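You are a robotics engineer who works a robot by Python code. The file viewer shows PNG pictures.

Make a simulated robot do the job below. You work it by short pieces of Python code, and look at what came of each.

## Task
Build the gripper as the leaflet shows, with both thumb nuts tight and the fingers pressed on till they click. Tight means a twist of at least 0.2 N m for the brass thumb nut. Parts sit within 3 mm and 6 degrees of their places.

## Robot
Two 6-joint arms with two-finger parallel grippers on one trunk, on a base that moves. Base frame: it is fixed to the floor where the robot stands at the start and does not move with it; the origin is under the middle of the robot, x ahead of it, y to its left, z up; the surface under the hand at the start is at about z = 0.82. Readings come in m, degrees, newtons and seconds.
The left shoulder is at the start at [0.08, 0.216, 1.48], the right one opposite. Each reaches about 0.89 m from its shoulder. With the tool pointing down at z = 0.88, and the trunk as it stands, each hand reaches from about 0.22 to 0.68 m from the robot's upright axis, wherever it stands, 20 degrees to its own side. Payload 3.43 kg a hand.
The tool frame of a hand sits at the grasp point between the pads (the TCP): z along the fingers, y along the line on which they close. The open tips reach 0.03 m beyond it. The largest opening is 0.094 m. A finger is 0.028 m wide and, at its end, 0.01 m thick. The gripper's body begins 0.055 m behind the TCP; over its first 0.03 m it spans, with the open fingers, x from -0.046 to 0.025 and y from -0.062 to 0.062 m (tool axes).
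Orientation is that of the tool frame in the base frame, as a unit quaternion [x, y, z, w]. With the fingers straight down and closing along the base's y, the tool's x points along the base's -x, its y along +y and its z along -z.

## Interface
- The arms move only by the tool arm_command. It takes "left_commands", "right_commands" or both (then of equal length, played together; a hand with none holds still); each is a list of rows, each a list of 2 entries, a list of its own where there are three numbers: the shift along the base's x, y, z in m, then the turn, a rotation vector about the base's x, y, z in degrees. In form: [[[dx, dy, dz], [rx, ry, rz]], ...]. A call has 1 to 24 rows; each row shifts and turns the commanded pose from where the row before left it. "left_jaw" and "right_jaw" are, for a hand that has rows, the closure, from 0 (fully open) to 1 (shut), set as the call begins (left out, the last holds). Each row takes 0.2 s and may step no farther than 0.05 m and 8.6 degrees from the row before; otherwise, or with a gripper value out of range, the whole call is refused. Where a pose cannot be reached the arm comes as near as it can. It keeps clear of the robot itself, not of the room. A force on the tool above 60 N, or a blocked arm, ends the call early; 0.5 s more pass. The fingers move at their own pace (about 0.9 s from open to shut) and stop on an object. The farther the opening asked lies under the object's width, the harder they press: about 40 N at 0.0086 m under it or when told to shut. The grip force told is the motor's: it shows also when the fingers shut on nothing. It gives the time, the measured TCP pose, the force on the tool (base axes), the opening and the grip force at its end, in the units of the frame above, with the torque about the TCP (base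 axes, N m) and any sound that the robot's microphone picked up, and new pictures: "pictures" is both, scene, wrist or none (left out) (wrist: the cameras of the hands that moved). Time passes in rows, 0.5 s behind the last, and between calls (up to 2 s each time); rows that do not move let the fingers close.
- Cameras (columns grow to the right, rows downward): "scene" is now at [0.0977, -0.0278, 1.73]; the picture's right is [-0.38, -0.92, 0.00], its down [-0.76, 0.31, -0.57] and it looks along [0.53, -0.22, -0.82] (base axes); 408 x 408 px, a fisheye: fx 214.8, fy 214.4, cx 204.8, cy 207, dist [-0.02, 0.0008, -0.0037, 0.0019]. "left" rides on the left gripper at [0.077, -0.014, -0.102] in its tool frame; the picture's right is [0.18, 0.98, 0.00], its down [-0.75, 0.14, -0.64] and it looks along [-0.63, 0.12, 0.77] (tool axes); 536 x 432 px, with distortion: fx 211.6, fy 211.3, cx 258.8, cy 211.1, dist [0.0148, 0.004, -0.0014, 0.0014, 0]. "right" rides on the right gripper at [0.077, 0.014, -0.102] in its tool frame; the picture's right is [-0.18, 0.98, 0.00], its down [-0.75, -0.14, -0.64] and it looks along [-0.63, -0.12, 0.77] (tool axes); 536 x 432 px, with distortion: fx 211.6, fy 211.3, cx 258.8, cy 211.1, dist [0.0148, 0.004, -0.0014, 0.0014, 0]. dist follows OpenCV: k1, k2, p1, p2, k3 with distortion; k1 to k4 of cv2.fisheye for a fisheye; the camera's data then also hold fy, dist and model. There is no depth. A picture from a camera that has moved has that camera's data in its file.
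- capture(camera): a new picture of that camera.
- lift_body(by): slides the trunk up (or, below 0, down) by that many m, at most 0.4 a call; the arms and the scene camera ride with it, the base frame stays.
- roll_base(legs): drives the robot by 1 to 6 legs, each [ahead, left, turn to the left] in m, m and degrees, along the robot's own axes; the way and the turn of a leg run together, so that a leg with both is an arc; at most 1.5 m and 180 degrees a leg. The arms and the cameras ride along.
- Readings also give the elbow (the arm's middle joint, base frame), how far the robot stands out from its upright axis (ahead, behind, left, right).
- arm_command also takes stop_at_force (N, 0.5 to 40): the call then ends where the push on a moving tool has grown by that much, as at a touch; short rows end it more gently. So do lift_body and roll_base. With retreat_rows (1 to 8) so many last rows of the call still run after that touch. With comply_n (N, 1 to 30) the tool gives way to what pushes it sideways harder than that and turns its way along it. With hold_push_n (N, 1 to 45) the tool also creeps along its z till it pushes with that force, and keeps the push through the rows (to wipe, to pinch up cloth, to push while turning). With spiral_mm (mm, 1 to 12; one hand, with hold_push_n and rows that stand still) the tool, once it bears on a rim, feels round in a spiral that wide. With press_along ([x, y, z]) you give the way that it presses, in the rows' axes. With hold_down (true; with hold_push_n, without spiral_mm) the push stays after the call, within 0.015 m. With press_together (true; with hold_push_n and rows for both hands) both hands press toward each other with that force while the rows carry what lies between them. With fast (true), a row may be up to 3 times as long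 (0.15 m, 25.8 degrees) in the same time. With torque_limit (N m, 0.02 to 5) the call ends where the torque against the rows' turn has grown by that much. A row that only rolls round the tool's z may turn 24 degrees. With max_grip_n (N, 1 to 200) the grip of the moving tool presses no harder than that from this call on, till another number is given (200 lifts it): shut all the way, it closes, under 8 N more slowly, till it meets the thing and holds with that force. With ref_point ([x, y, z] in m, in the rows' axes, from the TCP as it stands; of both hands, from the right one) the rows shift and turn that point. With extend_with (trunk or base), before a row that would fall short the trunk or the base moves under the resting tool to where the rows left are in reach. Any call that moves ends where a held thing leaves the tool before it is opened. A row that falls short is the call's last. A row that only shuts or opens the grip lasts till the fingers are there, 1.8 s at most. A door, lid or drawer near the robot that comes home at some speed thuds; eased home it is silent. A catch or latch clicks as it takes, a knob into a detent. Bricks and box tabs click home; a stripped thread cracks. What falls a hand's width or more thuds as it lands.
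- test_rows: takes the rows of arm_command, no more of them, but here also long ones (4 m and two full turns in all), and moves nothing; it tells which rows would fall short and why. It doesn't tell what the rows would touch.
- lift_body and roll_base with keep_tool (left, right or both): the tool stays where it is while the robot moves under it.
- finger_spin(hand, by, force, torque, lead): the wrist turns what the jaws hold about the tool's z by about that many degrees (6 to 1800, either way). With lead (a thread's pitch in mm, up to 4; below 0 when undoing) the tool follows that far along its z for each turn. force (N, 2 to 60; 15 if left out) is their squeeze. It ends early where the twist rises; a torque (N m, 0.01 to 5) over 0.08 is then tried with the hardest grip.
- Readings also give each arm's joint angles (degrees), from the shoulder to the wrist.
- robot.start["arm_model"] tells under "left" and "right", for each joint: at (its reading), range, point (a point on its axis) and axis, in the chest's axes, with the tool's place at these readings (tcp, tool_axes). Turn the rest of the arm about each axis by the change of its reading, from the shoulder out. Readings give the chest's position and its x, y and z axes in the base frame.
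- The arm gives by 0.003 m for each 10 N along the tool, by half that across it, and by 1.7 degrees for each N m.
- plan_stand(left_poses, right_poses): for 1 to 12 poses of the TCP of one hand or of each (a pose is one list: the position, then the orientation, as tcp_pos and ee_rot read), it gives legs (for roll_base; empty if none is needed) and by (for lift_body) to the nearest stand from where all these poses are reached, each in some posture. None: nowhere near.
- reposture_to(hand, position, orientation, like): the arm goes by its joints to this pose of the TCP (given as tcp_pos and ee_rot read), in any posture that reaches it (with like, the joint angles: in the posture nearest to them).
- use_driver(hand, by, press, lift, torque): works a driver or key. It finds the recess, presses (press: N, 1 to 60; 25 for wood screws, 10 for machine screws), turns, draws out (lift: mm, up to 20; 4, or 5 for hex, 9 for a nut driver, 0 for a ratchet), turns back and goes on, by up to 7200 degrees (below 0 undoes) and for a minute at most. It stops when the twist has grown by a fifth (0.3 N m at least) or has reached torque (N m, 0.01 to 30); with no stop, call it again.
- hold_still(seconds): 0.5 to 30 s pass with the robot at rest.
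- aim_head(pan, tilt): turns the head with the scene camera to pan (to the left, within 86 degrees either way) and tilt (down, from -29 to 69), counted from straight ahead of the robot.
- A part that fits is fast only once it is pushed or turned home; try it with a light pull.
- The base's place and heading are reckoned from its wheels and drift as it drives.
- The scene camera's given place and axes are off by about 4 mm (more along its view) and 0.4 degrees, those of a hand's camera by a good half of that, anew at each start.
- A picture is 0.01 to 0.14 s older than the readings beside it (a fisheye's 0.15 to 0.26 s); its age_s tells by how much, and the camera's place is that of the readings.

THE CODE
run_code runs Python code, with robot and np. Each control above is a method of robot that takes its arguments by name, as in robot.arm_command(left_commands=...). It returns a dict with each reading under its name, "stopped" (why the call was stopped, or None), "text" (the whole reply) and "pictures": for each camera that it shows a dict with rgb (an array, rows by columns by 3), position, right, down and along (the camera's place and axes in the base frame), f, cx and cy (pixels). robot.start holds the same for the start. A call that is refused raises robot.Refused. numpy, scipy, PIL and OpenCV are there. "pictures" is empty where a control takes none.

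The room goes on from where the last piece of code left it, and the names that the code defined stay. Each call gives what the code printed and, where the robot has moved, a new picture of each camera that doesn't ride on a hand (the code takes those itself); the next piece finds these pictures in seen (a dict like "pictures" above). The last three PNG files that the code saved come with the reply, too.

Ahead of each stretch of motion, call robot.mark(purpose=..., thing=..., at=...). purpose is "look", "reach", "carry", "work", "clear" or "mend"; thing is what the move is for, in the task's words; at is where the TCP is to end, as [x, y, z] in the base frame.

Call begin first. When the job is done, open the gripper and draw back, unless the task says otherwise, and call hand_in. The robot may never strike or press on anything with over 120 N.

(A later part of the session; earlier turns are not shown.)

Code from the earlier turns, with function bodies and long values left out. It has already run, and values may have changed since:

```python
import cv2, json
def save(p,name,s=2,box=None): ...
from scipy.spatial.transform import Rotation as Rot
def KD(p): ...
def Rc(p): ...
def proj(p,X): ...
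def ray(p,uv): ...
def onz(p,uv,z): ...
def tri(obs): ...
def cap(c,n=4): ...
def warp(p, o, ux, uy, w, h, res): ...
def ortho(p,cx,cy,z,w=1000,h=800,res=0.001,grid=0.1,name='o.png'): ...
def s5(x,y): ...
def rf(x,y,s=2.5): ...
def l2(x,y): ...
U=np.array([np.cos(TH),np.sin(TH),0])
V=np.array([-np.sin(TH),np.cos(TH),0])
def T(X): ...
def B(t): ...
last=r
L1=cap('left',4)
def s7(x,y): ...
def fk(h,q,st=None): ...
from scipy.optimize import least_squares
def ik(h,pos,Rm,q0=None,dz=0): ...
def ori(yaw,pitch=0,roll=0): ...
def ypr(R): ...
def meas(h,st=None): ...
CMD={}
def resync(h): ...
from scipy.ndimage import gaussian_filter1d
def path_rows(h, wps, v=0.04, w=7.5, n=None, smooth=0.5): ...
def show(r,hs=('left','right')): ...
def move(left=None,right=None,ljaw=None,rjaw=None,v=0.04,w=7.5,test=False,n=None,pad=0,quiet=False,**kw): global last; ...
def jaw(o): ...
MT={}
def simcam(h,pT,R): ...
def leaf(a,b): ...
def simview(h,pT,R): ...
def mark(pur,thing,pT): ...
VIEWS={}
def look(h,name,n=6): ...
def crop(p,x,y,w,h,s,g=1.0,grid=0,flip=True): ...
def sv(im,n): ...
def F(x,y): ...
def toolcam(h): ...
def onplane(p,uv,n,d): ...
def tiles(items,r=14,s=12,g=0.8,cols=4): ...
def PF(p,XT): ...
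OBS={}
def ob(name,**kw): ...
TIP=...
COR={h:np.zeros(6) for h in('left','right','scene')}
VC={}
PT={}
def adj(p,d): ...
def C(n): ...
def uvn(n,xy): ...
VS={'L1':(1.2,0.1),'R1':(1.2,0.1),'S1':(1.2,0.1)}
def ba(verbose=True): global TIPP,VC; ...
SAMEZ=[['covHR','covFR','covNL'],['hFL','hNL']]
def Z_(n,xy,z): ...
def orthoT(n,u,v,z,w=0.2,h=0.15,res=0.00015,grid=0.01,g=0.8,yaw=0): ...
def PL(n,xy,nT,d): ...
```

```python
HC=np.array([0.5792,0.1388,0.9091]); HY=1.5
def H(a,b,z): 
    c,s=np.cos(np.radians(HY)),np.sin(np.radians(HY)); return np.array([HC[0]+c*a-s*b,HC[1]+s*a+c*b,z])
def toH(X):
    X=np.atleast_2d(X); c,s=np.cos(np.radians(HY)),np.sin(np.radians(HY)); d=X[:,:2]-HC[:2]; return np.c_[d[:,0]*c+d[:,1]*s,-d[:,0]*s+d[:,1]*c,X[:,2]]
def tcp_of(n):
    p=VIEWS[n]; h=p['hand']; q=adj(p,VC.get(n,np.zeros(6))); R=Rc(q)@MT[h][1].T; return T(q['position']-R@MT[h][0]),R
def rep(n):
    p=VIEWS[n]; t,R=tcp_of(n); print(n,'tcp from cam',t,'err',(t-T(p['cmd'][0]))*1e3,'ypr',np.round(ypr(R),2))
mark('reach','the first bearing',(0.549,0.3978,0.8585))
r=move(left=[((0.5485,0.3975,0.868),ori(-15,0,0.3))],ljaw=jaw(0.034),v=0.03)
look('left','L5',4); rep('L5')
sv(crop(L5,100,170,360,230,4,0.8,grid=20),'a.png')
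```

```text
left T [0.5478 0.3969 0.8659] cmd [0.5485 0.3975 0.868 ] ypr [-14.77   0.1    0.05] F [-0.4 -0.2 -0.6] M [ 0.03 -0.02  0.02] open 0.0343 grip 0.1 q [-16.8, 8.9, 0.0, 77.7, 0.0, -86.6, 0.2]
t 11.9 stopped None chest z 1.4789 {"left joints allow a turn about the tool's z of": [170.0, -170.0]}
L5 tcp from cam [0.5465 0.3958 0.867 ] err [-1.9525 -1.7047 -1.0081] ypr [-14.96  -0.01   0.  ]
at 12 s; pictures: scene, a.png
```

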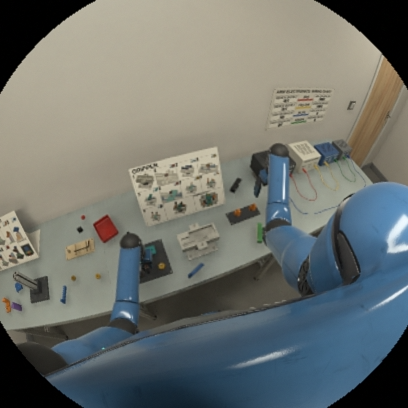

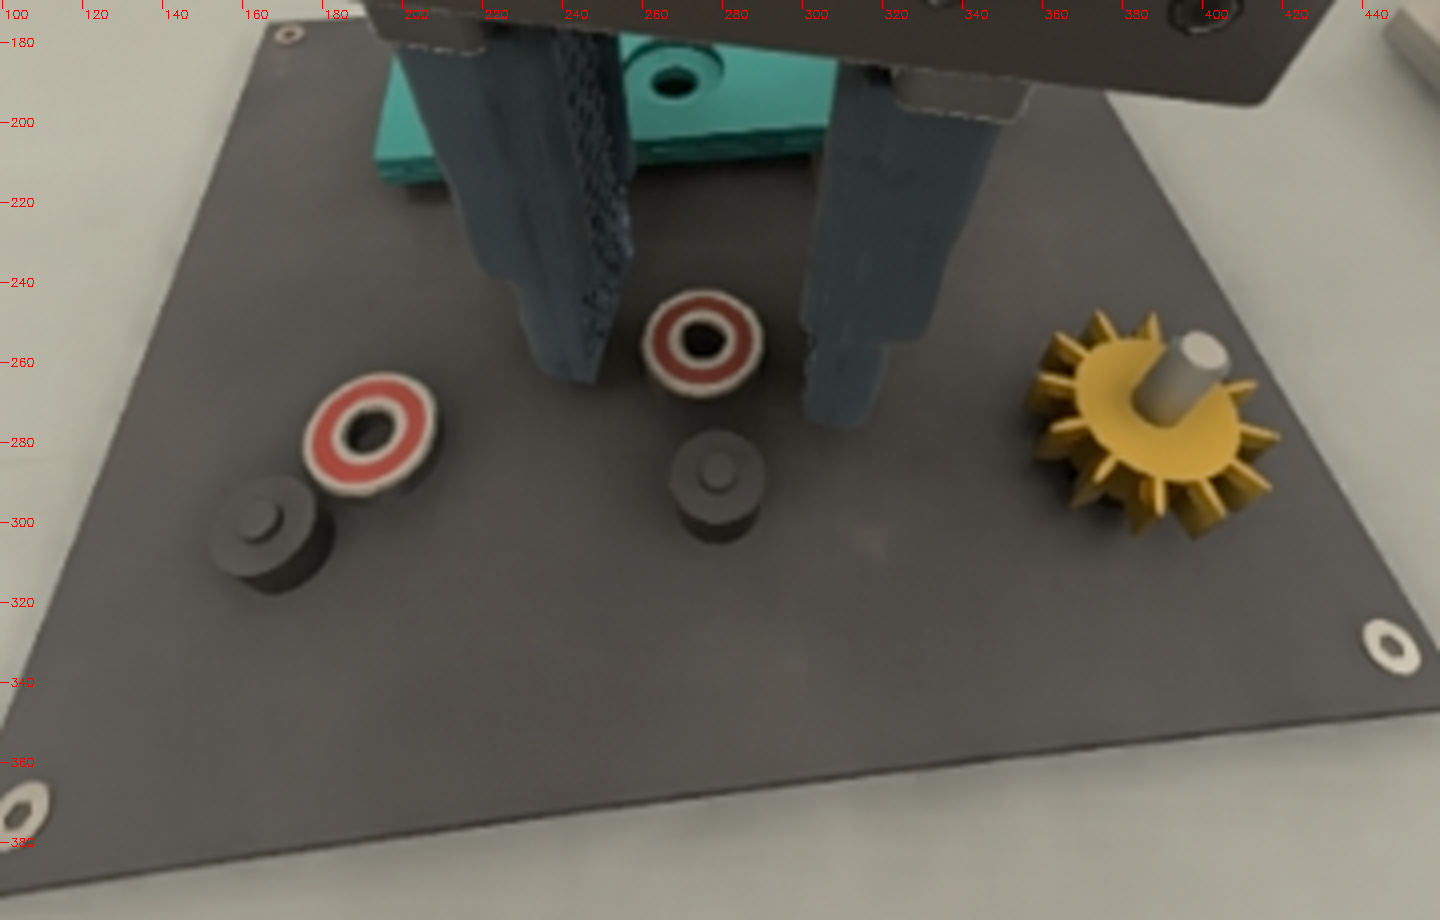

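```python
from scipy.ndimage import map_coordinates
def samp(p,XT,ch=None):
    uv=proj(p,B(XT.reshape(-1,3))); a=p['rgb'].astype(float); a=a.mean(2) if ch is None else a@np.array(ch,float)
    return map_coordinates(a,[uv[:,1],uv[:,0]],order=3,mode='nearest').reshape(XT.shape[:-1])
def fitc(n,c,r,pol=-1,win=0.002,ch=None,angs=None,it=3,fixr=False):
    # pol -1: brighter inside, +1: darker inside, 0: either
    p=C(n) if isinstance(n,str) else n; c=np.array(c,float); a=np.radians(np.arange(0,360,7.5) if angs is None else np.array(angs,float)); dirs=np.c_[np.cos(a),np.sin(a),0*a]
    for k in range(it):
        t=r+np.linspace(-win,win,81); I=samp(p,c+dirs[:,None,:]*t[None,:,None],ch)
        g=np.gradient(gaussian_filter1d(I,2,axis=1),axis=1); g=np.abs(g) if pol==0 else g*pol
        j=g.argmax(1); P_=c+dirs*t[j][:,None]; ok=(j>0)&(j<80)
        s=least_squares(lambda x:(np.hypot(P_[ok,0]-x[0],P_[ok,1]-x[1])-(r if fixr else x[2]))*1e3,[c[0],c[1],r],loss='cauchy',f_scale=0.15)
        c[:2]=s.x[:2]; r=r if fixr else s.x[2]; win=max(win*0.6,0.0008)
    return c,r,float(np.median(np.abs(s.fun)))
def obc(name,views,c,r,**kw):
    for n in views:
        cc,rr,e=fitc(n,c,r,**kw); ob(name,**{n:tuple(PF(C(n),cc)[0])}); print(name,n,cc,'d=%.2f'%(rr*2e3),'e=%.2f'%e)
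obc('brgA',['L4','L5'],(0.549,0.3978,0.8325),0.011,win=0.003)
obc('brgB',['L4','L5'],Z_('L4',[(203,316)],0.8325)[0],0.011,win=0.003)
obc('scrNL',['L4','L5'],Z_('L4',[(145,388.5)],0.8263)[0],0.0042,win=0.003)
obc('scrNR',['L4','L5'],Z_('L4',[(382.7,357.3)],0.8263)[0],0.0042,win=0.003)
obc('scrFL',['L1','L4','L5'],PT['scrFL'],0.0042,win=0.003)
obc('covC',['L1','L4','L5'],PT['covC'],0.0052,pol=1,win=0.003)
ob('pinTop',L4=(348.5,308),L5=(400.8,257.2))
for k in('L2','L3','L4','L5'): VS[k]=(0.7,0.08)
ba(); rep('L4'); rep('L5')
sv(np.hstack([crop(L5,225,220,95,70,8,0.6,5),crop(L5,345,240,80,70,8,0.7,5)]),'a.png')
```

```text
brgA L4 [0.5491 0.3978 0.8325] d=21.55 e=0.07
brgA L5 [0.5484 0.3974 0.8325] d=21.66 e=0.12
brgB L4 [0.5363 0.4548 0.8325] d=21.33 e=0.07
brgB L5 [0.5354 0.4545 0.8325] d=21.56 e=0.11
scrNL L4 [0.4882 0.4933 0.8263] d=7.09 e=0.05
scrNL L5 [0.4872 0.4934 0.8263] d=7.09 e=0.03
scrNR L4 [0.4932 0.2993 0.8263] d=7.13 e=0.04
scrNR L5 [0.4923 0.2981 0.8263] d=7.18 e=0.05
scrFL L1 [0.6518 0.4972 0.8263] d=7.15 e=0.05
scrFL L4 [0.6518 0.4973 0.8263] d=7.21 e=0.07
scrFL L5 [0.6511 0.4971 0.8263] d=6.92 e=0.09
covC L1 [0.6122 0.3992 0.8385] d=10.92 e=0.08
covC L4 [0.6121 0.3993 0.8385] d=10.59 e=0.06
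covC L5 [0.6116 0.399  0.8385] d=10.56 e=0.07
cor {'left': array([ 0.19, -1.21,  1.2 ,  0.25,  0.03,  0.06]), 'right': array([ 0.,  0., -0., -0., -0.,  0.]), 'scene': array([ 0., -0.,  0., -0., -0., -0.])} tip [13.4399  0.1707 28.4016]
L1 rms 0.04 [ 0.17 -0.75 -0.37  0.02 -0.01  0.04] []
L3 rms 0.12 [-0.14 -0.17 -0.07  0.01 -0.01  0.01] []
L4 rms 0.09 [-0.06  0.07 -0.27  0.01  0.01 -0.04] []
L5 rms 0.03 [ 0.22  0.36  0.49 -0.01  0.01 -0.  ] []
tipleft rms 0.19 0 [[-0.1, -0.1], [-0.1, 0.3], [-0.1, 0.1], [0.2, -0.3]]
scrFL [0.6514 0.4972 0.8262]
covHR [0.6132 0.3512 0.8421]
hFL [0.6136 0.2247 0.9092]
hNL [0.5398 0.2228 0.9092]
blkLa [0.6076 0.175  0.9093]
covFR [0.6345 0.3377 0.8422]
covNL [0.5894 0.4608 0.8421]
blkLb [0.5901 0.1746 0.909 ]
inFL [0.5887 0.2148 0.9094]
inNL [0.5476 0.2136 0.9092]
islL [0.5895 0.1609 0.8998]
wood [0.7138 0.6501 0.8247]
covC [0.6118 0.3992 0.8386]
brgA [0.5484 0.3977 0.8334]
brgB [0.5359 0.4547 0.8325]
scrNL [0.4877 0.4928 0.8274]
scrNR [0.4925 0.3002 0.8287]
pinTop [0.5236 0.3297 0.8642]
L4 tcp from cam [0.5509 0.3857 0.9401] err [0.928  0.7263 0.1292] ypr [-14.96   0.06  -0.45]
L5 tcp from cam [0.5472 0.396  0.8669] err [-1.32  -1.516 -1.14 ] ypr [-14.96   0.     0.01]
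at 12 s; pictures: a.png
```

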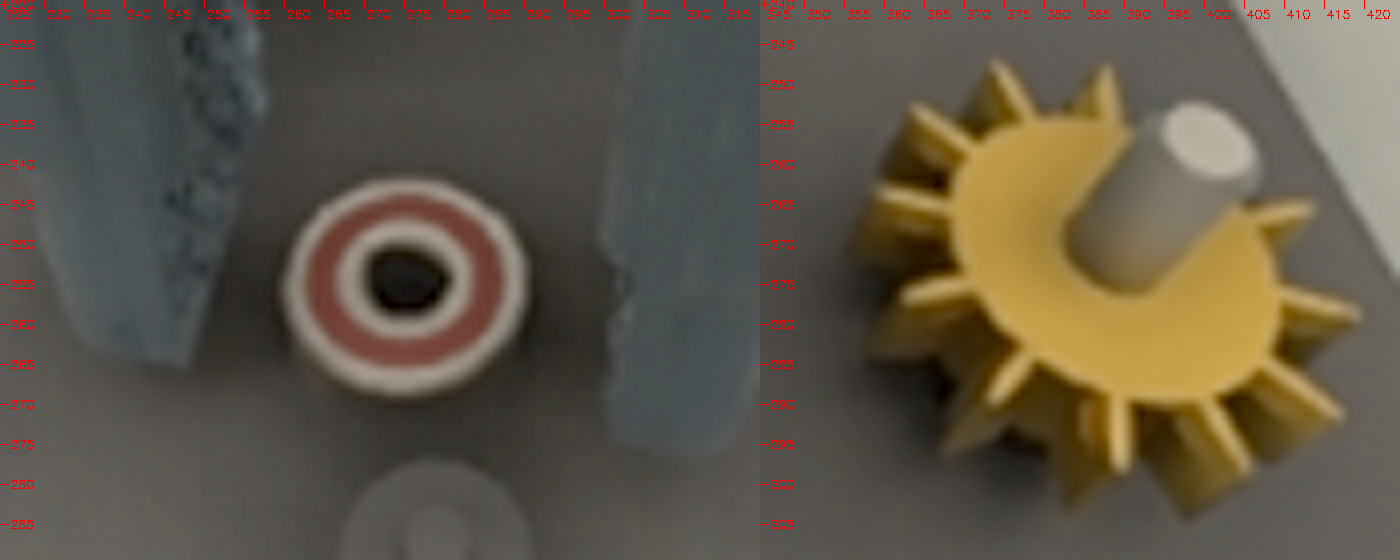

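```python
SAMEZ+=[['scrFL','scrNL','scrNR'],['brgA','brgB']]
TIP['left']+=[(0.0343,1,1,(248,265.7)),(0.0343,-1,1,(258,233)),(0.0343,1,-1,(300.2,274.6))]
ba(False); rep('L5'); print(PT['brgA'],PT['scrNL'],PT['pinTop'])
t,_=tcp_of('L5'); d=PT['brgA']-t; d[2]=0
def rows_(h,rows,**kw):
    global last
    rr=[[[float(x) for x in B(s)],[float(x) for x in B(w)]] for s,w in rows]
    r=robot.arm_command(**{h+'_commands':rr},**kw); last=r
    if r['stopped'] or 'hold_push_n' in kw or 'comply_n' in kw: resync(h)
    else:
        p,R=CMD[h]
        for s,w in rr: p=p+np.array(s); R=Rot.from_rotvec(np.radians(w)).as_matrix()@R
        CMD[h]=(p,R)
    show(r,[h]); return r
O=(0,0,0)
r=rows_('left',[(d+[0,0,-0.003],O),((0,0,-0.004),O)]+[((0,0,-0.0006),O)]*14,stop_at_force=2)
look('left','L6',4); rep('L6')
sv(crop(L6,180,190,200,130,7,0.7,grid=10),'a.png')
```

```text
cor {'left': array([-0.06, -1.35,  0.74,  0.18,  0.1 ,  0.09]), 'right': array([ 0., -0.,  0.,  0., -0., -0.]), 'scene': array([-0., -0., -0., -0.,  0.,  0.])} tip [13.6424  0.3775 28.4975]
L5 tcp from cam [0.5472 0.3961 0.8667] err [-1.2669 -1.379  -1.2805] ypr [-14.97   0.01   0.04]
[0.5487 0.3977 0.8328] [0.4876 0.4933 0.8271] [0.5237 0.3294 0.8636]
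left T [0.55   0.4003 0.8565] cmd [0.55   0.4001 0.8563] ypr [-14.77   0.1    0.05] F [-0.1 -0.3  1.6] M [-0.03  0.02 -0.02] open 0.0347 grip 0.1 q [-16.3, 9.5, 0.0, 75.1, 0.0, -84.5, -0.3]
t 14.6 stopped stopped in row 11 (left hand): the force on the tool changed by as much as was asked; the commanded pose now lies on the row's line, as far along as the tool got chest z 1.4789 {"left joints allow a turn about the tool's z of": [170.0, -170.0], 'stopped in row 11 (left hand)': "the force on the tool changed by as much as was asked; the commanded pose now lies on the row's line, as far along as the tool got"}
L6 tcp from cam [0.5502 0.4005 0.8564] err [0.1775 0.4302 0.1385] ypr [-14.9    0.1    0.08]
at 15 s; pictures: scene, a.png
```

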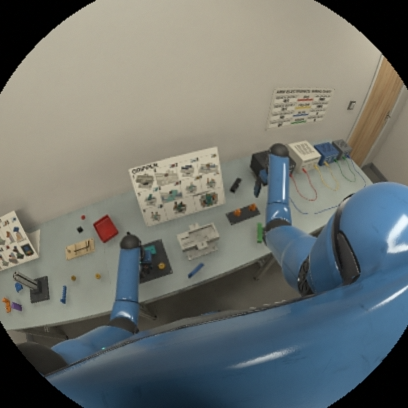

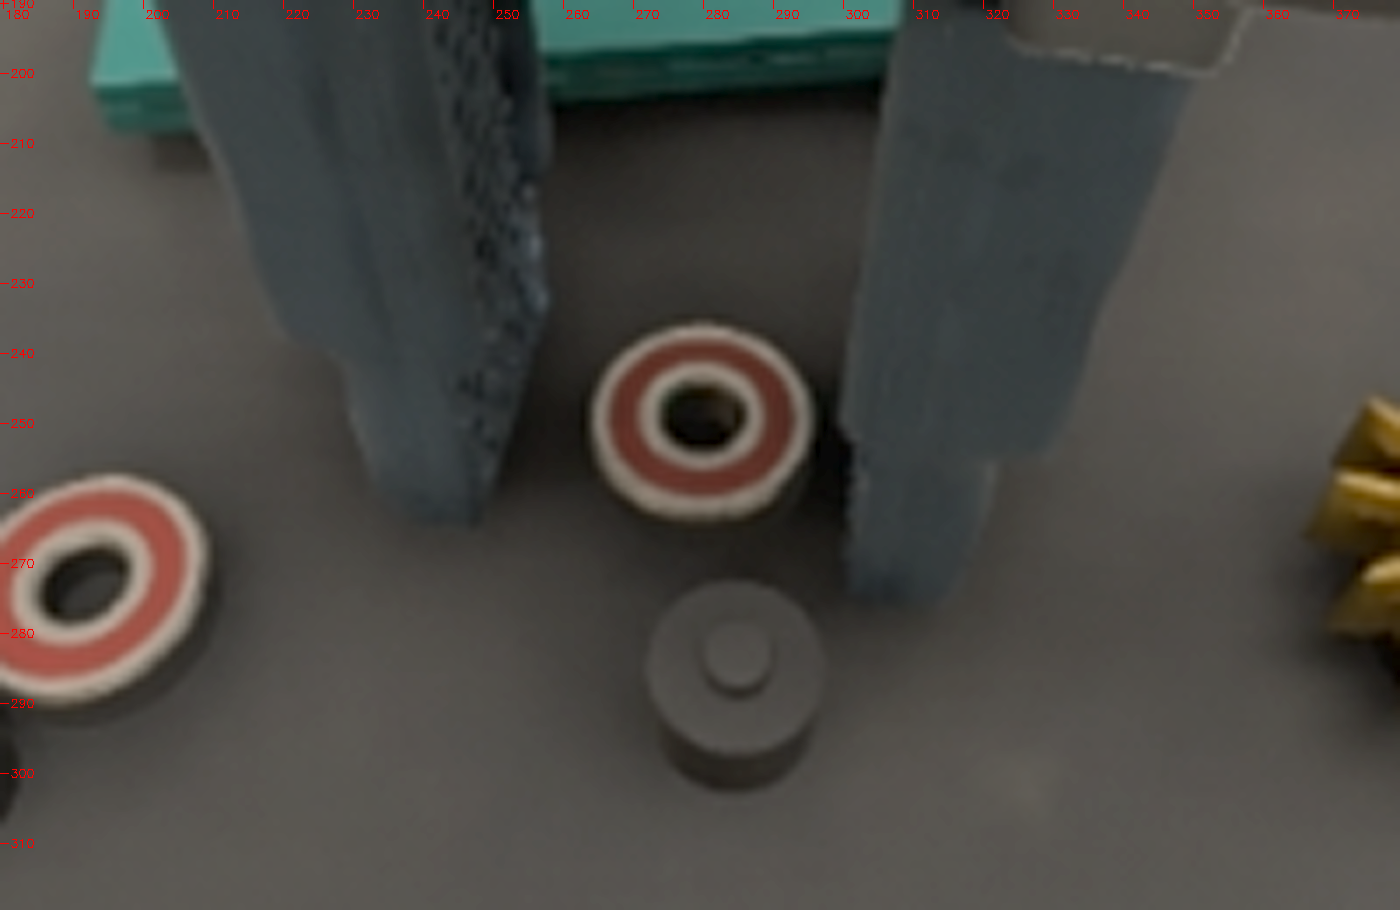

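```python
def locate(n,feats,verbose=True):
    # refine a view's small pose error on known round features: (name, radius, polarity)
    p=VIEWS[n]; uv=[];X=[]
    for k,rad,pol in feats:
        cc,rr,e=fitc(n,PT[k],rad,pol=pol,win=0.0025); uv.append(proj(C(n),B(cc))[0]); X.append(B(PT[k]))
    return locpts(n,X,uv,verbose)
def locpts(n,X,uv,verbose=True):
    p=VIEWS[n]
    s=least_squares(lambda d:np.r_[(proj(adj(p,COR[p['hand']]+d),X)-np.array(uv)).ravel()/0.3,d/np.repeat((0.7,0.08),3)],np.zeros(6),loss='soft_l1',f_scale=2)
    VC[n]=s.x
    if verbose: print(n,'vc',np.round(s.x,2),'res',np.round(s.fun[:-6]*0.3,1)); rep(n)
obc('brgB',['L6'],PT['brgB'],0.0108);obc('brgA',['L6'],PT['brgA'],0.0108)
locate('L6',[('brgA',.0108,-1),('brgB',.0108,-1)])
r=rows_('left',[((-0.001,-0.0015,0.0028),O),(O,O)])
look('left','L7',3); locate('L7',[('brgA',.0108,-1),('brgB',.0108,-1)])
```

```text
brgB L6 [0.5369 0.4564 0.8328] d=21.12 e=0.08
brgA L6 [0.5499 0.399  0.8328] d=21.34 e=0.06
L6 vc [-1.26 -0.85  0.01  0.02 -0.03 -0.01] res [-0.1 -0.  -0.  -0. ]
L6 tcp from cam [0.5494 0.3992 0.8559] err [-0.6104 -0.8492 -0.451 ] ypr [-14.91   0.08   0.04]
left T [0.5485 0.3981 0.8573] cmd [0.549  0.3986 0.8591] ypr [-14.77   0.1    0.05] F [ 0.3  1.  -0.2] M [ 0.03 -0.01  0.03] open 0.0345 grip 0.0 q [-16.4, 9.2, 0.0, 76.1, 0.0, -85.2, -0.2]
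t 15.7 stopped None chest z 1.4789 {"left joints allow a turn about the tool's z of": [170.0, -170.0]}
L7 vc [ 0.31 -1.22  0.02  0.03  0.01 -0.01] res [ 0.1  0.  -0.1 -0.1]
L7 tcp from cam [0.5482 0.3984 0.8596] err [-0.7824 -0.1212  0.501 ] ypr [-14.95   0.09  -0.07]
at 16 s; pictures: scene
```

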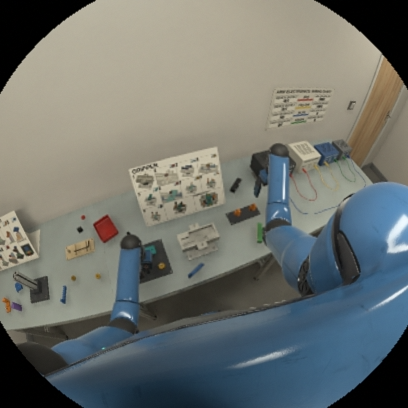

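```python
for n in ('L6','L7'):
    obc('brgA',[n],PT['brgA'],0.0108);obc('brgB',[n],PT['brgB'],0.0108)
    obc('scrNL',[n],PT['scrNL'],0.0036);obc('scrNR',[n],PT['scrNR'],0.0036)
obc('pinTop',['L4','L5','L6','L7'],PT['pinTop'],0.0028,win=0.001,ch=(0,0,1))
class DD(dict):
    def get(s,k,d=None): return dict.get(s,k,(0.9,0.08))
VS=DD({'L1':(1.4,0.1),'R1':(1.4,0.1),'S1':(1.4,0.1)})
ba()
for n in ('L3','L4','L5','L6','L7'): rep(n)
```

```text
brgA L6 [0.5487 0.3978 0.8328] d=21.24 e=0.05
brgB L6 [0.5358 0.4548 0.8328] d=21.02 e=0.09
scrNL L6 [0.4876 0.493  0.8271] d=7.08 e=0.02
scrNR L6 [0.4928 0.2994 0.8271] d=7.13 e=0.04
brgA L7 [0.5486 0.3976 0.8328] d=21.66 e=0.20
brgB L7 [0.5359 0.4549 0.8328] d=21.09 e=0.08
scrNL L7 [0.4875 0.4931 0.8271] d=7.09 e=0.04
scrNR L7 [0.4927 0.2987 0.8271] d=7.18 e=0.05
pinTop L4 [0.5237 0.3296 0.8636] d=5.55 e=0.06
pinTop L5 [0.5238 0.3295 0.8636] d=5.70 e=0.04
pinTop L6 [0.5237 0.3299 0.8636] d=5.66 e=0.07
pinTop L7 [0.5237 0.3293 0.8636] d=5.75 e=0.07
cor {'left': array([-0.15, -1.49,  0.68,  0.12,  0.12,  0.13]), 'right': array([ 0.,  0., -0.,  0.,  0., -0.]), 'scene': array([ 0., -0.,  0.,  0., -0.,  0.])} tip [13.6519  0.3799 28.4659]
L1 rms 0.04 [-0.22 -0.6  -0.46  0.01 -0.02  0.02] []
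L3 rms 0.12 [-0.07 -0.03 -0.01  0.   -0.01  0.02] []
L4 rms 0.09 [ 0.06  0.51 -0.34  0.    0.02 -0.05] []
L5 rms 0.07 [ 0.55  0.74  0.7  -0.04  0.02  0.01] []
L6 rms 0.05 [-1.09 -0.23 -0.29  0.01 -0.04  0.01] []
L7 rms 0.08 [ 0.62 -0.76  0.15  0.01  0.03  0.01] []
tipleft rms 0.24 0 [[0.1, -0.4], [-0.0, 0.3], [-0.1, -0.2], [0.2, -0.1], [-0.3, 0.2], [0.0, -0.3], [0.1, 0.3]]
scrFL [0.6513 0.4973 0.8276]
covHR [0.6133 0.3515 0.8431]
hFL [0.6137 0.2249 0.9098]
hNL [0.5399 0.223  0.9097]
blkLa [0.6077 0.1751 0.9098]
covFR [0.6346 0.3379 0.8432]
covNL [0.5895 0.461  0.8431]
blkLb [0.5902 0.1748 0.9095]
inFL [0.5888 0.2149 0.9099]
inNL [0.5476 0.2137 0.9097]
islL [0.5896 0.161  0.9003]
wood [0.7133 0.6495 0.827 ]
covC [0.612  0.3995 0.8394]
brgA [0.5488 0.3979 0.8337]
brgB [0.5361 0.4549 0.8337]
scrNL [0.488  0.4933 0.8276]
scrNR [0.493  0.2996 0.8277]
pinTop [0.524  0.3299 0.8642]
L3 tcp from cam [0.5908 0.1207 0.9929] err [ 0.7999  0.705  -2.0995] ypr [-14.92  -0.16  -0.29]
L4 tcp from cam [0.5512 0.3858 0.9405] err [1.2315 0.8357 0.4688] ypr [-14.95   0.06  -0.45]
L5 tcp from cam [0.5477 0.3963 0.867 ] err [-0.8274 -1.2005 -1.0171] ypr [-14.96   0.02   0.03]
L6 tcp from cam [0.5497 0.3993 0.8565] err [-0.2922 -0.7074  0.1979] ypr [-14.93   0.09   0.06]
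L7 tcp from cam [0.5487 0.3987 0.8598] err [-0.2988  0.1872  0.7176] ypr [-14.96   0.1   -0.04]
at 16 s; pictures: none, as the robot has not moved
```

```python
r=rows_('left',[(O,O)],left_jaw=1,max_grip_n=25)
look('left','L8',4)
def toolview(n):
    p=adj(toolcam(VIEWS[n]['hand']),COR[VIEWS[n]['hand']]); p['rgb']=VIEWS[n]['rgb']
    # pseudo bench frame: TCP at the origin, tool down with yaw 0
    R=ori(0); q=dict(p); q['position']=R@p['position']
    for k in('right','down','along'): q[k]=R@p[k]
    return q
print(fitc(toolview('L8'),(0,0,-0.026),0.0108,win=0.003))
sv(crop(L8,210,200,140,100,9,0.6,grid=10),'a.png')
```

```text
left T [0.5488 0.3981 0.857 ] cmd [0.549  0.3986 0.8591] ypr [-14.77   0.1    0.05] F [-0.5 -0.3  0.2] M [0.01 0.03 0.03] open 0.0206 grip 22.2 q [-16.4, 9.3, 0.0, 75.9, 0.0, -85.2, -0.2]
t 16.9 stopped None chest z 1.4789 {'left_mean force': [-0.18, 0.3, -0.07], 'right_mean force': [-0.23, -0.05, 0.14], "left joints allow a turn about the tool's z of": [170.0, -170.0]}
(array([-0.0001,  0.    , -0.026 ]), np.float64(0.010834799520942259), 0.20325510054899126)
at 17 s; pictures: scene, a.png
```

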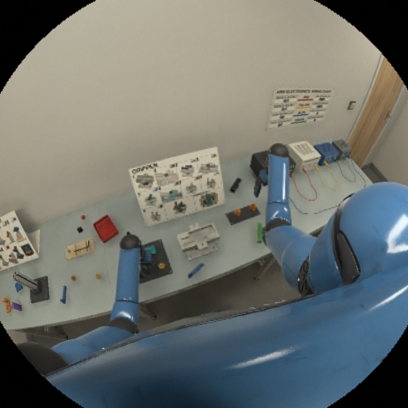

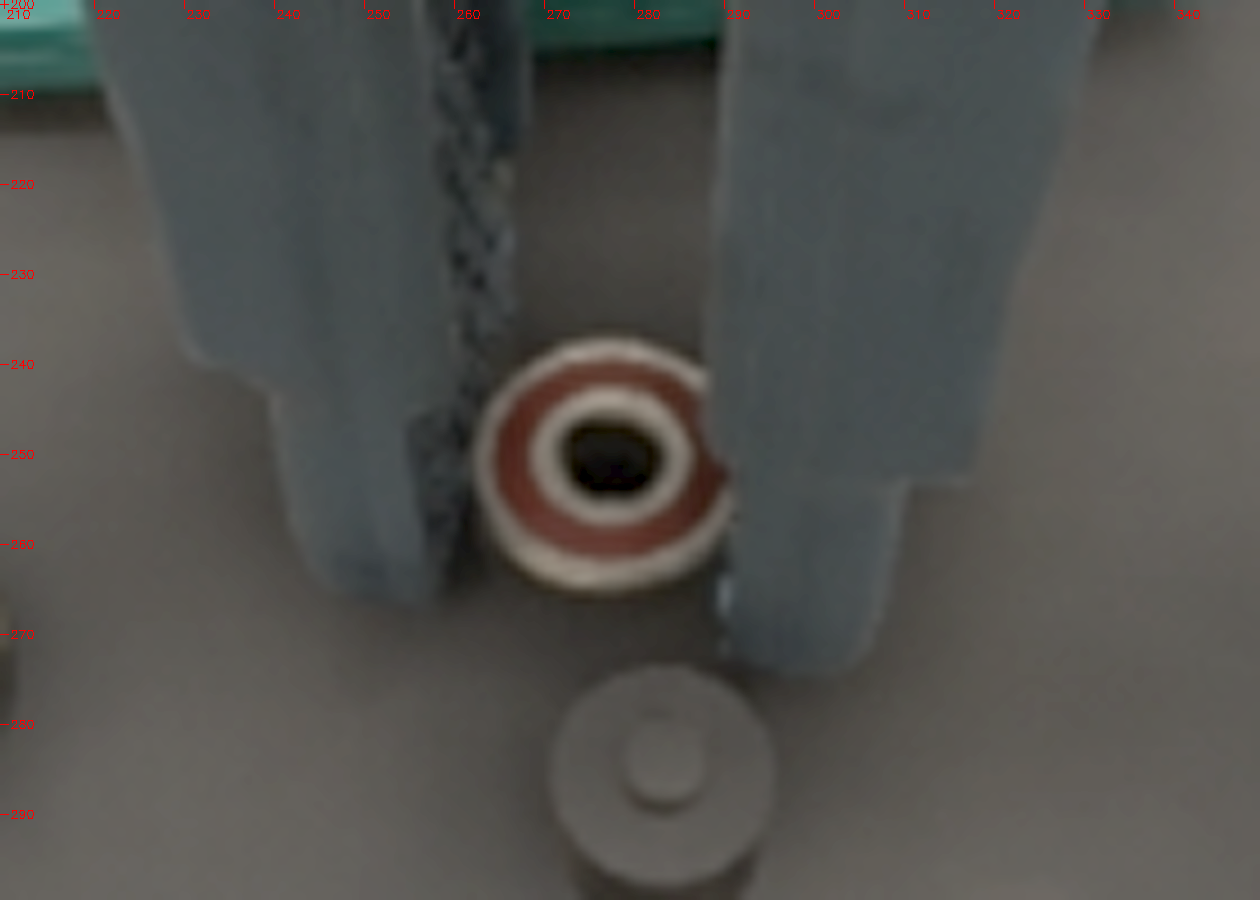

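```python
HC[:2]=(0.5791,0.1389)
print(ik('left',B(H(0,0,0.922)),ori(-88.5)))
wp=[((0.549,0.395,0.915),ori(-20)),((0.562,0.29,0.975),ori(-50)),(H(0,0.02,0.975),ori(-86)),(H(0,0,0.945),ori(-88.5))]
r=move(left=wp,test=True)
if 'every row' in r['text']:
    mark('carry','the first bearing',H(0,0,0.924))
    r=move(left=wp)
    look('left','L9',6); rep('L9')
    print(fitc(toolview('L9'),(0,0,-0.026),0.0108,win=0.003))
    sv(crop(L9,130,170,300,262,4,0.8,grid=10),'a.png')
```

```text
(array([-42.3,  38.2,   0. ,  42.2,   0. , -80.3, -47.9]), True)
13 rows; every row is in reach
left T [0.581  0.1386 0.9463] cmd [0.5791 0.1389 0.945 ] ypr [-88.92  -0.21   0.1 ] F [ 1.   0.3 -0.1] M [0.02 0.01 0.  ] open 0.0206 grip 22.6 q [-42.4, 36.7, 0.0, 49.1, -0.2, -85.8, -48.2]
t 20.3 stopped None chest z 1.4789 {"left joints allow a turn about the tool's z of": [120.0, -220.0]}
L9 tcp from cam [0.579  0.139  0.9461] err [-0.1231  0.1261  1.1465] ypr [-88.84  -0.12   0.02]
(array([ 0.0004,  0.0002, -0.026 ]), np.float64(0.010481444572192756), 0.13873328335178675)
at 20 s; pictures: scene, a.png
```

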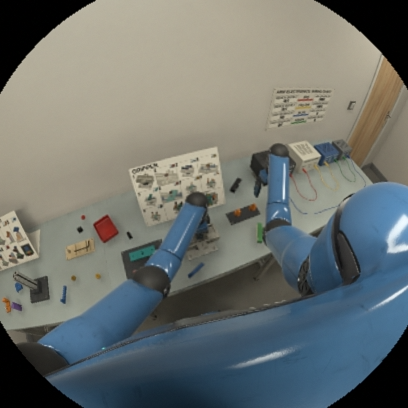

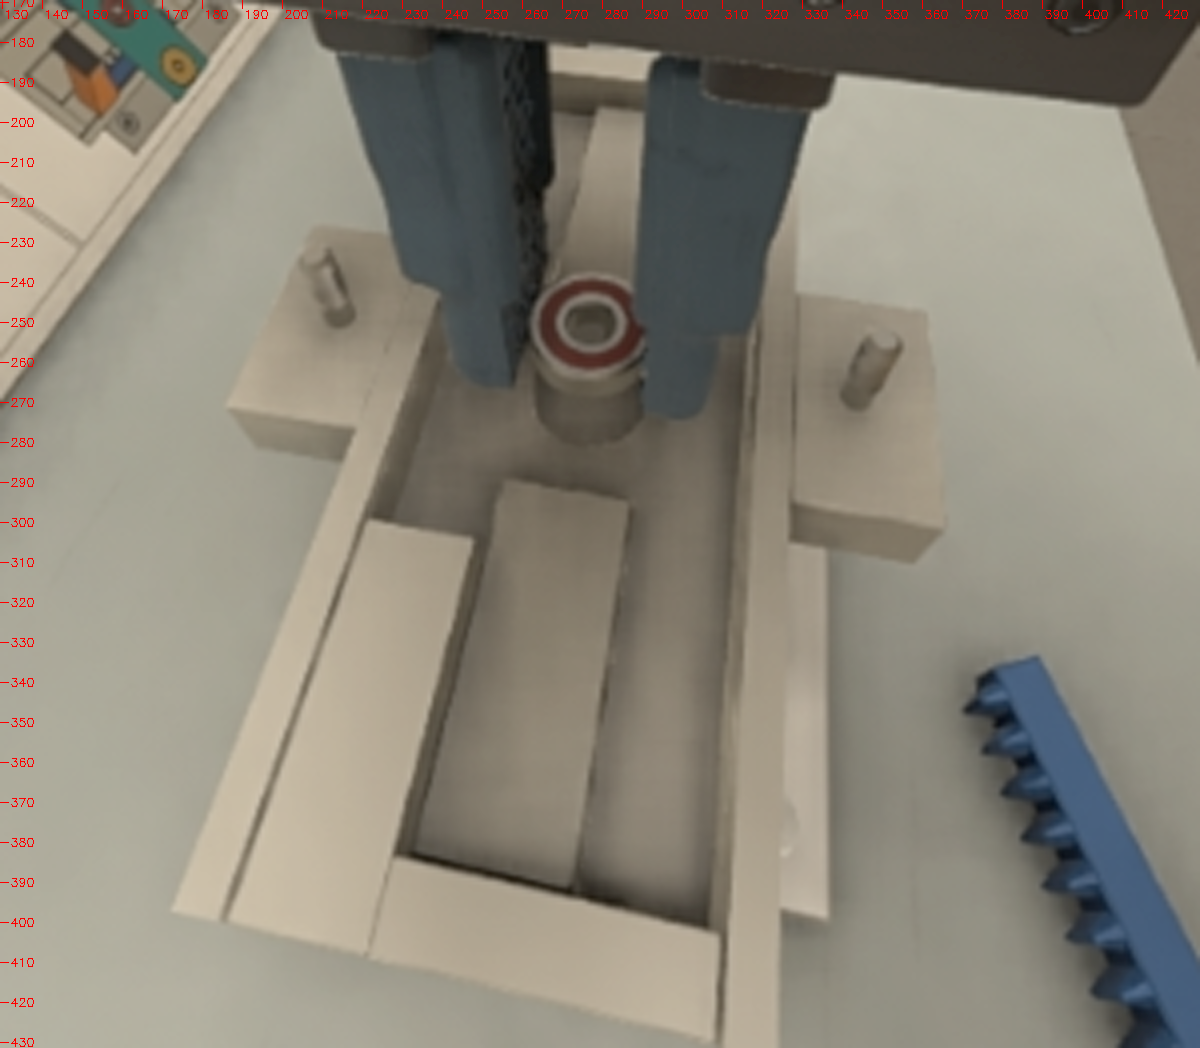

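```python
sv(tiles([(L9,172.5,397),(L9,221.3,299),(L9,247.7,304),(L9,228,383.3),(L9,309.3,402.7),(L9,255.3,289.3),(L9,286.5,294.5),(L3,232.7,317.3),(L9,186,271),(L9,207.5,225.5),(L3,274.5,238),(L9,365.5,301.5),(L3,229.3,395),(L9,361,247),(L3,291.3,385.7),(L3,234.5,241.3)]),'a.png')
sv(tiles([(L9,210,241),(L9,347,262),(L3,254,245),(L3,258,363),(L9,276,268),(L4,524,218)],r=18,s=12,cols=3),'b.png')
```

```text
at 20 s; pictures: a.png, b.png
```

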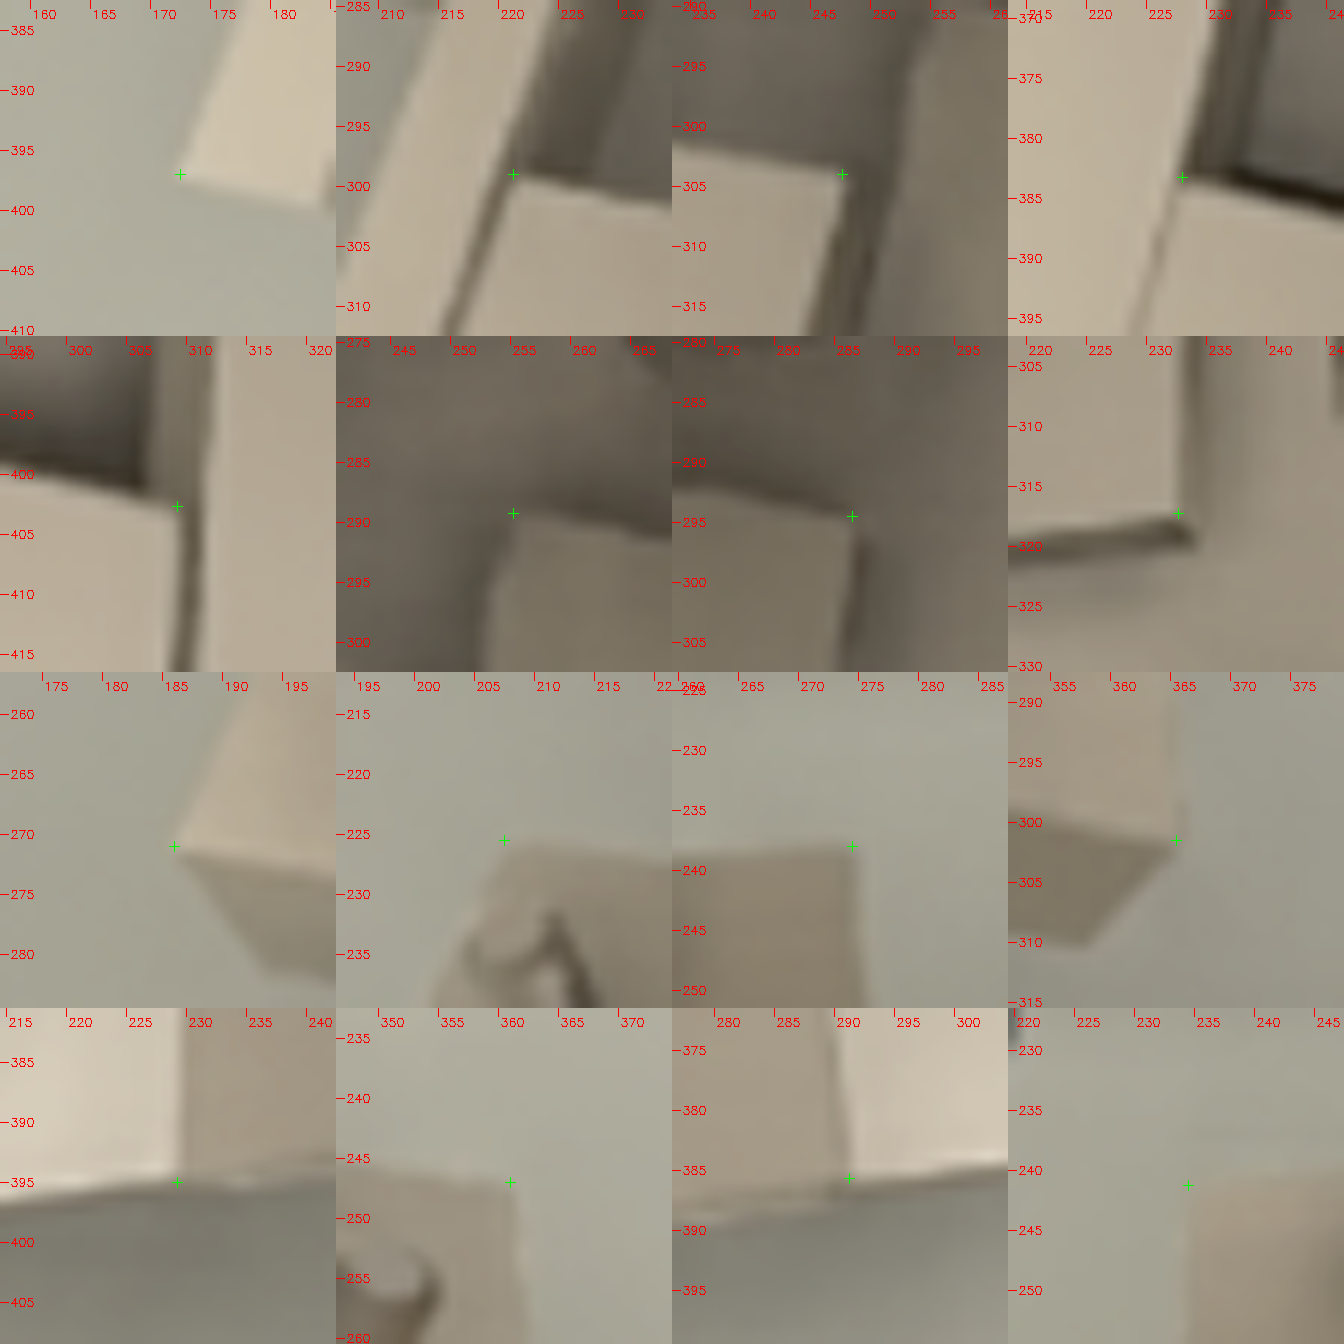

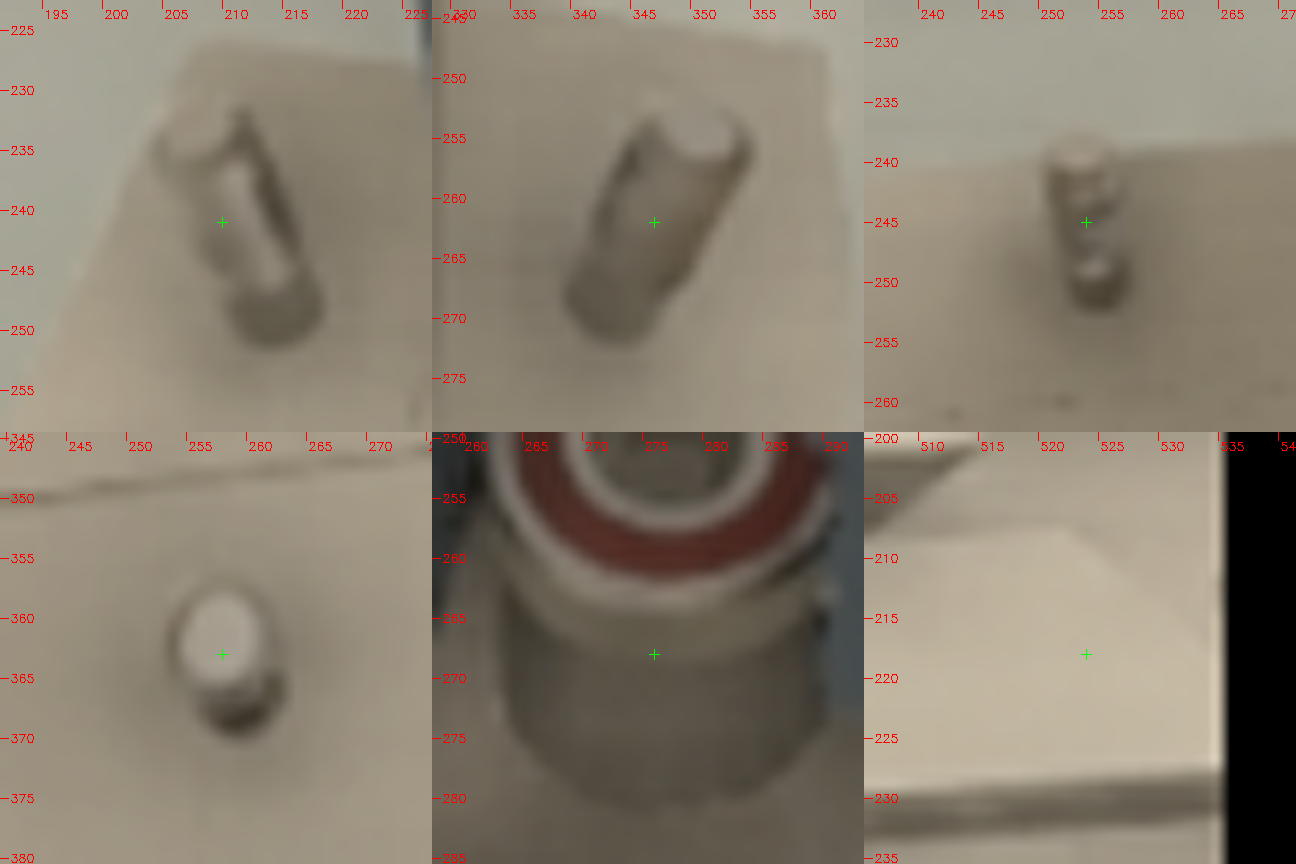

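```python
ob('hFL',L9=(172.3,397.4)); ob('blkLa',L9=(221.5,299.2)); ob('blkLb',L9=(248,304)); ob('inFL',L9=(228,383.7)); ob('inNL',L9=(309.5,403.0)); ob('islL',L9=(255.2,289.2))
ob('islLn',L9=(286.6,294.6),L3=(232.6,317.5)); ob('earFL',L9=(186,271.1),L3=(234.6,241.1)); ob('earFR',L9=(207.7,225.8),L3=(274.5,238)); ob('earNL',L9=(366,302),L3=(229.4,394.6)); ob('earNR',L9=(361.2,247),L3=(291.5,385.7))
ob('studF',L9=(208,233),L3=(253.3,238.9)); ob('studN',L9=(350.3,254.2),L3=(258,361.7))
SAMEZ[1]=['hFL','hNL','earFL','earFR','earNL','earNR','blkLa','blkLb','inFL','inNL']; SAMEZ.append(['studF','studN']); SAMEZ.append(['islL','islLn'])
ba()
for n in ('L3','L4','L5','L6','L7','L9'): rep(n)
ec=np.mean([PT[k] for k in('earFL','earFR','earNL','earNR')],0); print('ears centre',ec,'studs',(PT['studF']+PT['studN'])/2,PT['studF']-PT['studN'])
for z in (0.893,0.895,0.897):
    print(z,fitc('L3',(0.579,0.139,z),0.0113,pol=1,win=0.0015),fitc('L9',(0.579,0.139,z),0.0113,pol=1,win=0.002,angs=np.arange(0,181,6),fixr=True))
tv=toolview('L9'); print(fitc(tv,(0,0,-0.026),0.006,win=0.001,ch=(0,1,1)),fitc(tv,(0,0,-0.026),0.009,pol=1,win=0.001,ch=(0,1,1)))
tv=toolview('L8'); print(fitc(tv,(0,0,-0.026),0.006,win=0.001,ch=(0,1,1)),fitc(tv,(0,0,-0.026),0.009,pol=1,win=0.001,ch=(0,1,1)))
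```

```text
cor {'left': array([-0.21, -1.7 ,  0.91,  0.03,  0.14,  0.13]), 'right': array([-0.,  0.,  0., -0.,  0.,  0.]), 'scene': array([ 0., -0., -0.,  0., -0.,  0.])} tip [13.6263  0.3068 28.3535]
L1 rms 0.03 [-0.13 -0.53 -0.64  0.02 -0.02  0.01] []
L3 rms 0.20 [ 0.01 -0.14  0.23  0.   -0.01  0.02] []
L4 rms 0.12 [ 0.08  0.53 -0.42  0.01  0.02 -0.07] []
L5 rms 0.07 [ 0.6   0.79  0.71 -0.03  0.02  0.01] []
L6 rms 0.05 [-1.05 -0.17 -0.29  0.01 -0.03  0.  ] []
L7 rms 0.08 [ 0.66 -0.71  0.15  0.01  0.03  0.  ] []
L9 rms 0.19 [-0.18  0.17  0.09 -0.03 -0.01  0.03] []
tipleft rms 0.25 0 [[0.2, -0.4], [0.0, 0.3], [-0.2, -0.2], [0.2, -0.1], [-0.4, 0.2], [-0.0, -0.3], [0.2, 0.3]]
scrFL [0.6517 0.4974 0.8274]
covHR [0.6138 0.3514 0.8428]
hFL [0.6141 0.2248 0.9096]
hNL [0.5402 0.2229 0.9095]
blkLa [0.6081 0.1751 0.9096]
covFR [0.6351 0.3379 0.8429]
covNL [0.5899 0.4611 0.8429]
blkLb [0.5905 0.1747 0.9094]
inFL [0.5891 0.2147 0.9096]
inNL [0.5478 0.2136 0.9095]
islL [0.5901 0.161  0.9002]
wood [0.7136 0.6498 0.827 ]
covC [0.6124 0.3995 0.8391]
brgA [0.5491 0.398  0.8335]
brgB [0.5363 0.4549 0.8335]
scrNL [0.4882 0.4933 0.8275]
scrNR [0.4933 0.2996 0.8275]
pinTop [0.5242 0.3299 0.8639]
islLn [0.568  0.1605 0.9002]
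earFL [0.64   0.1614 0.9095]
earFR [0.6415 0.1201 0.9094]
earNL [0.5175 0.1582 0.9095]
earNR [0.5186 0.1164 0.9095]
studF [0.6274 0.1402 0.9295]
studN [0.5318 0.1377 0.9295]
L3 tcp from cam [0.5909 0.1208 0.9926] err [ 0.8804  0.7586 -2.3529] ypr [-14.93  -0.16  -0.29]
L4 tcp from cam [0.5512 0.3859 0.9405] err [1.1837 0.8772 0.5311] ypr [-14.93   0.06  -0.46]
L5 tcp from cam [0.5477 0.3963 0.867 ] err [-0.7888 -1.1552 -0.9991] ypr [-14.96   0.02   0.03]
L6 tcp from cam [0.5497 0.3994 0.8565] err [-0.2407 -0.6616  0.231 ] ypr [-14.92   0.09   0.05]
L7 tcp from cam [0.5487 0.3988 0.8599] err [-0.2518  0.2321  0.7491] ypr [-14.95   0.1   -0.04]
L9 tcp from cam [0.5788 0.1388 0.9462] err [-0.2627 -0.1366  1.2208] ypr [-88.87  -0.1    0.04]
ears centre [0.5794 0.139  0.9095] studs [0.5796 0.1389 0.9295] [0.0956 0.0025 0.    ]
0.893 (array([0.5801, 0.139 , 0.893 ]), np.float64(0.011479995402676437), 0.07019737603736284) (array([0.5794, 0.1382, 0.893 ]), 0.0113, 0.10422182546688218)
0.895 (array([0.5794, 0.1389, 0.895 ]), np.float64(0.011364167851137549), 0.07429999163560946) (array([0.5792, 0.139 , 0.895 ]), 0.0113, 0.11785429818791417)
0.897 (array([0.5788, 0.1388, 0.897 ]), np.float64(0.011249442373281992), 0.06841726559194024) (array([0.579 , 0.1398, 0.897 ]), 0.0113, 0.1738243548954875)
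(array([ 0.0004,  0.0002, -0.026 ]), np.float64(0.00606500893873003), 0.04007622027760258) (array([ 0.0003,  0.0002, -0.026 ]), np.float64(0.009125362139289486), 0.0601693555531942)
(array([ 0.0004,  0.0002, -0.026 ]), np.float64(0.006073350893743732), 0.04054548549129681) (array([ 0.0003,  0.0002, -0.026 ]), np.float64(0.009106440858440725), 0.04143441276067625)
at 20 s; pictures: none, as the robot has not moved
```

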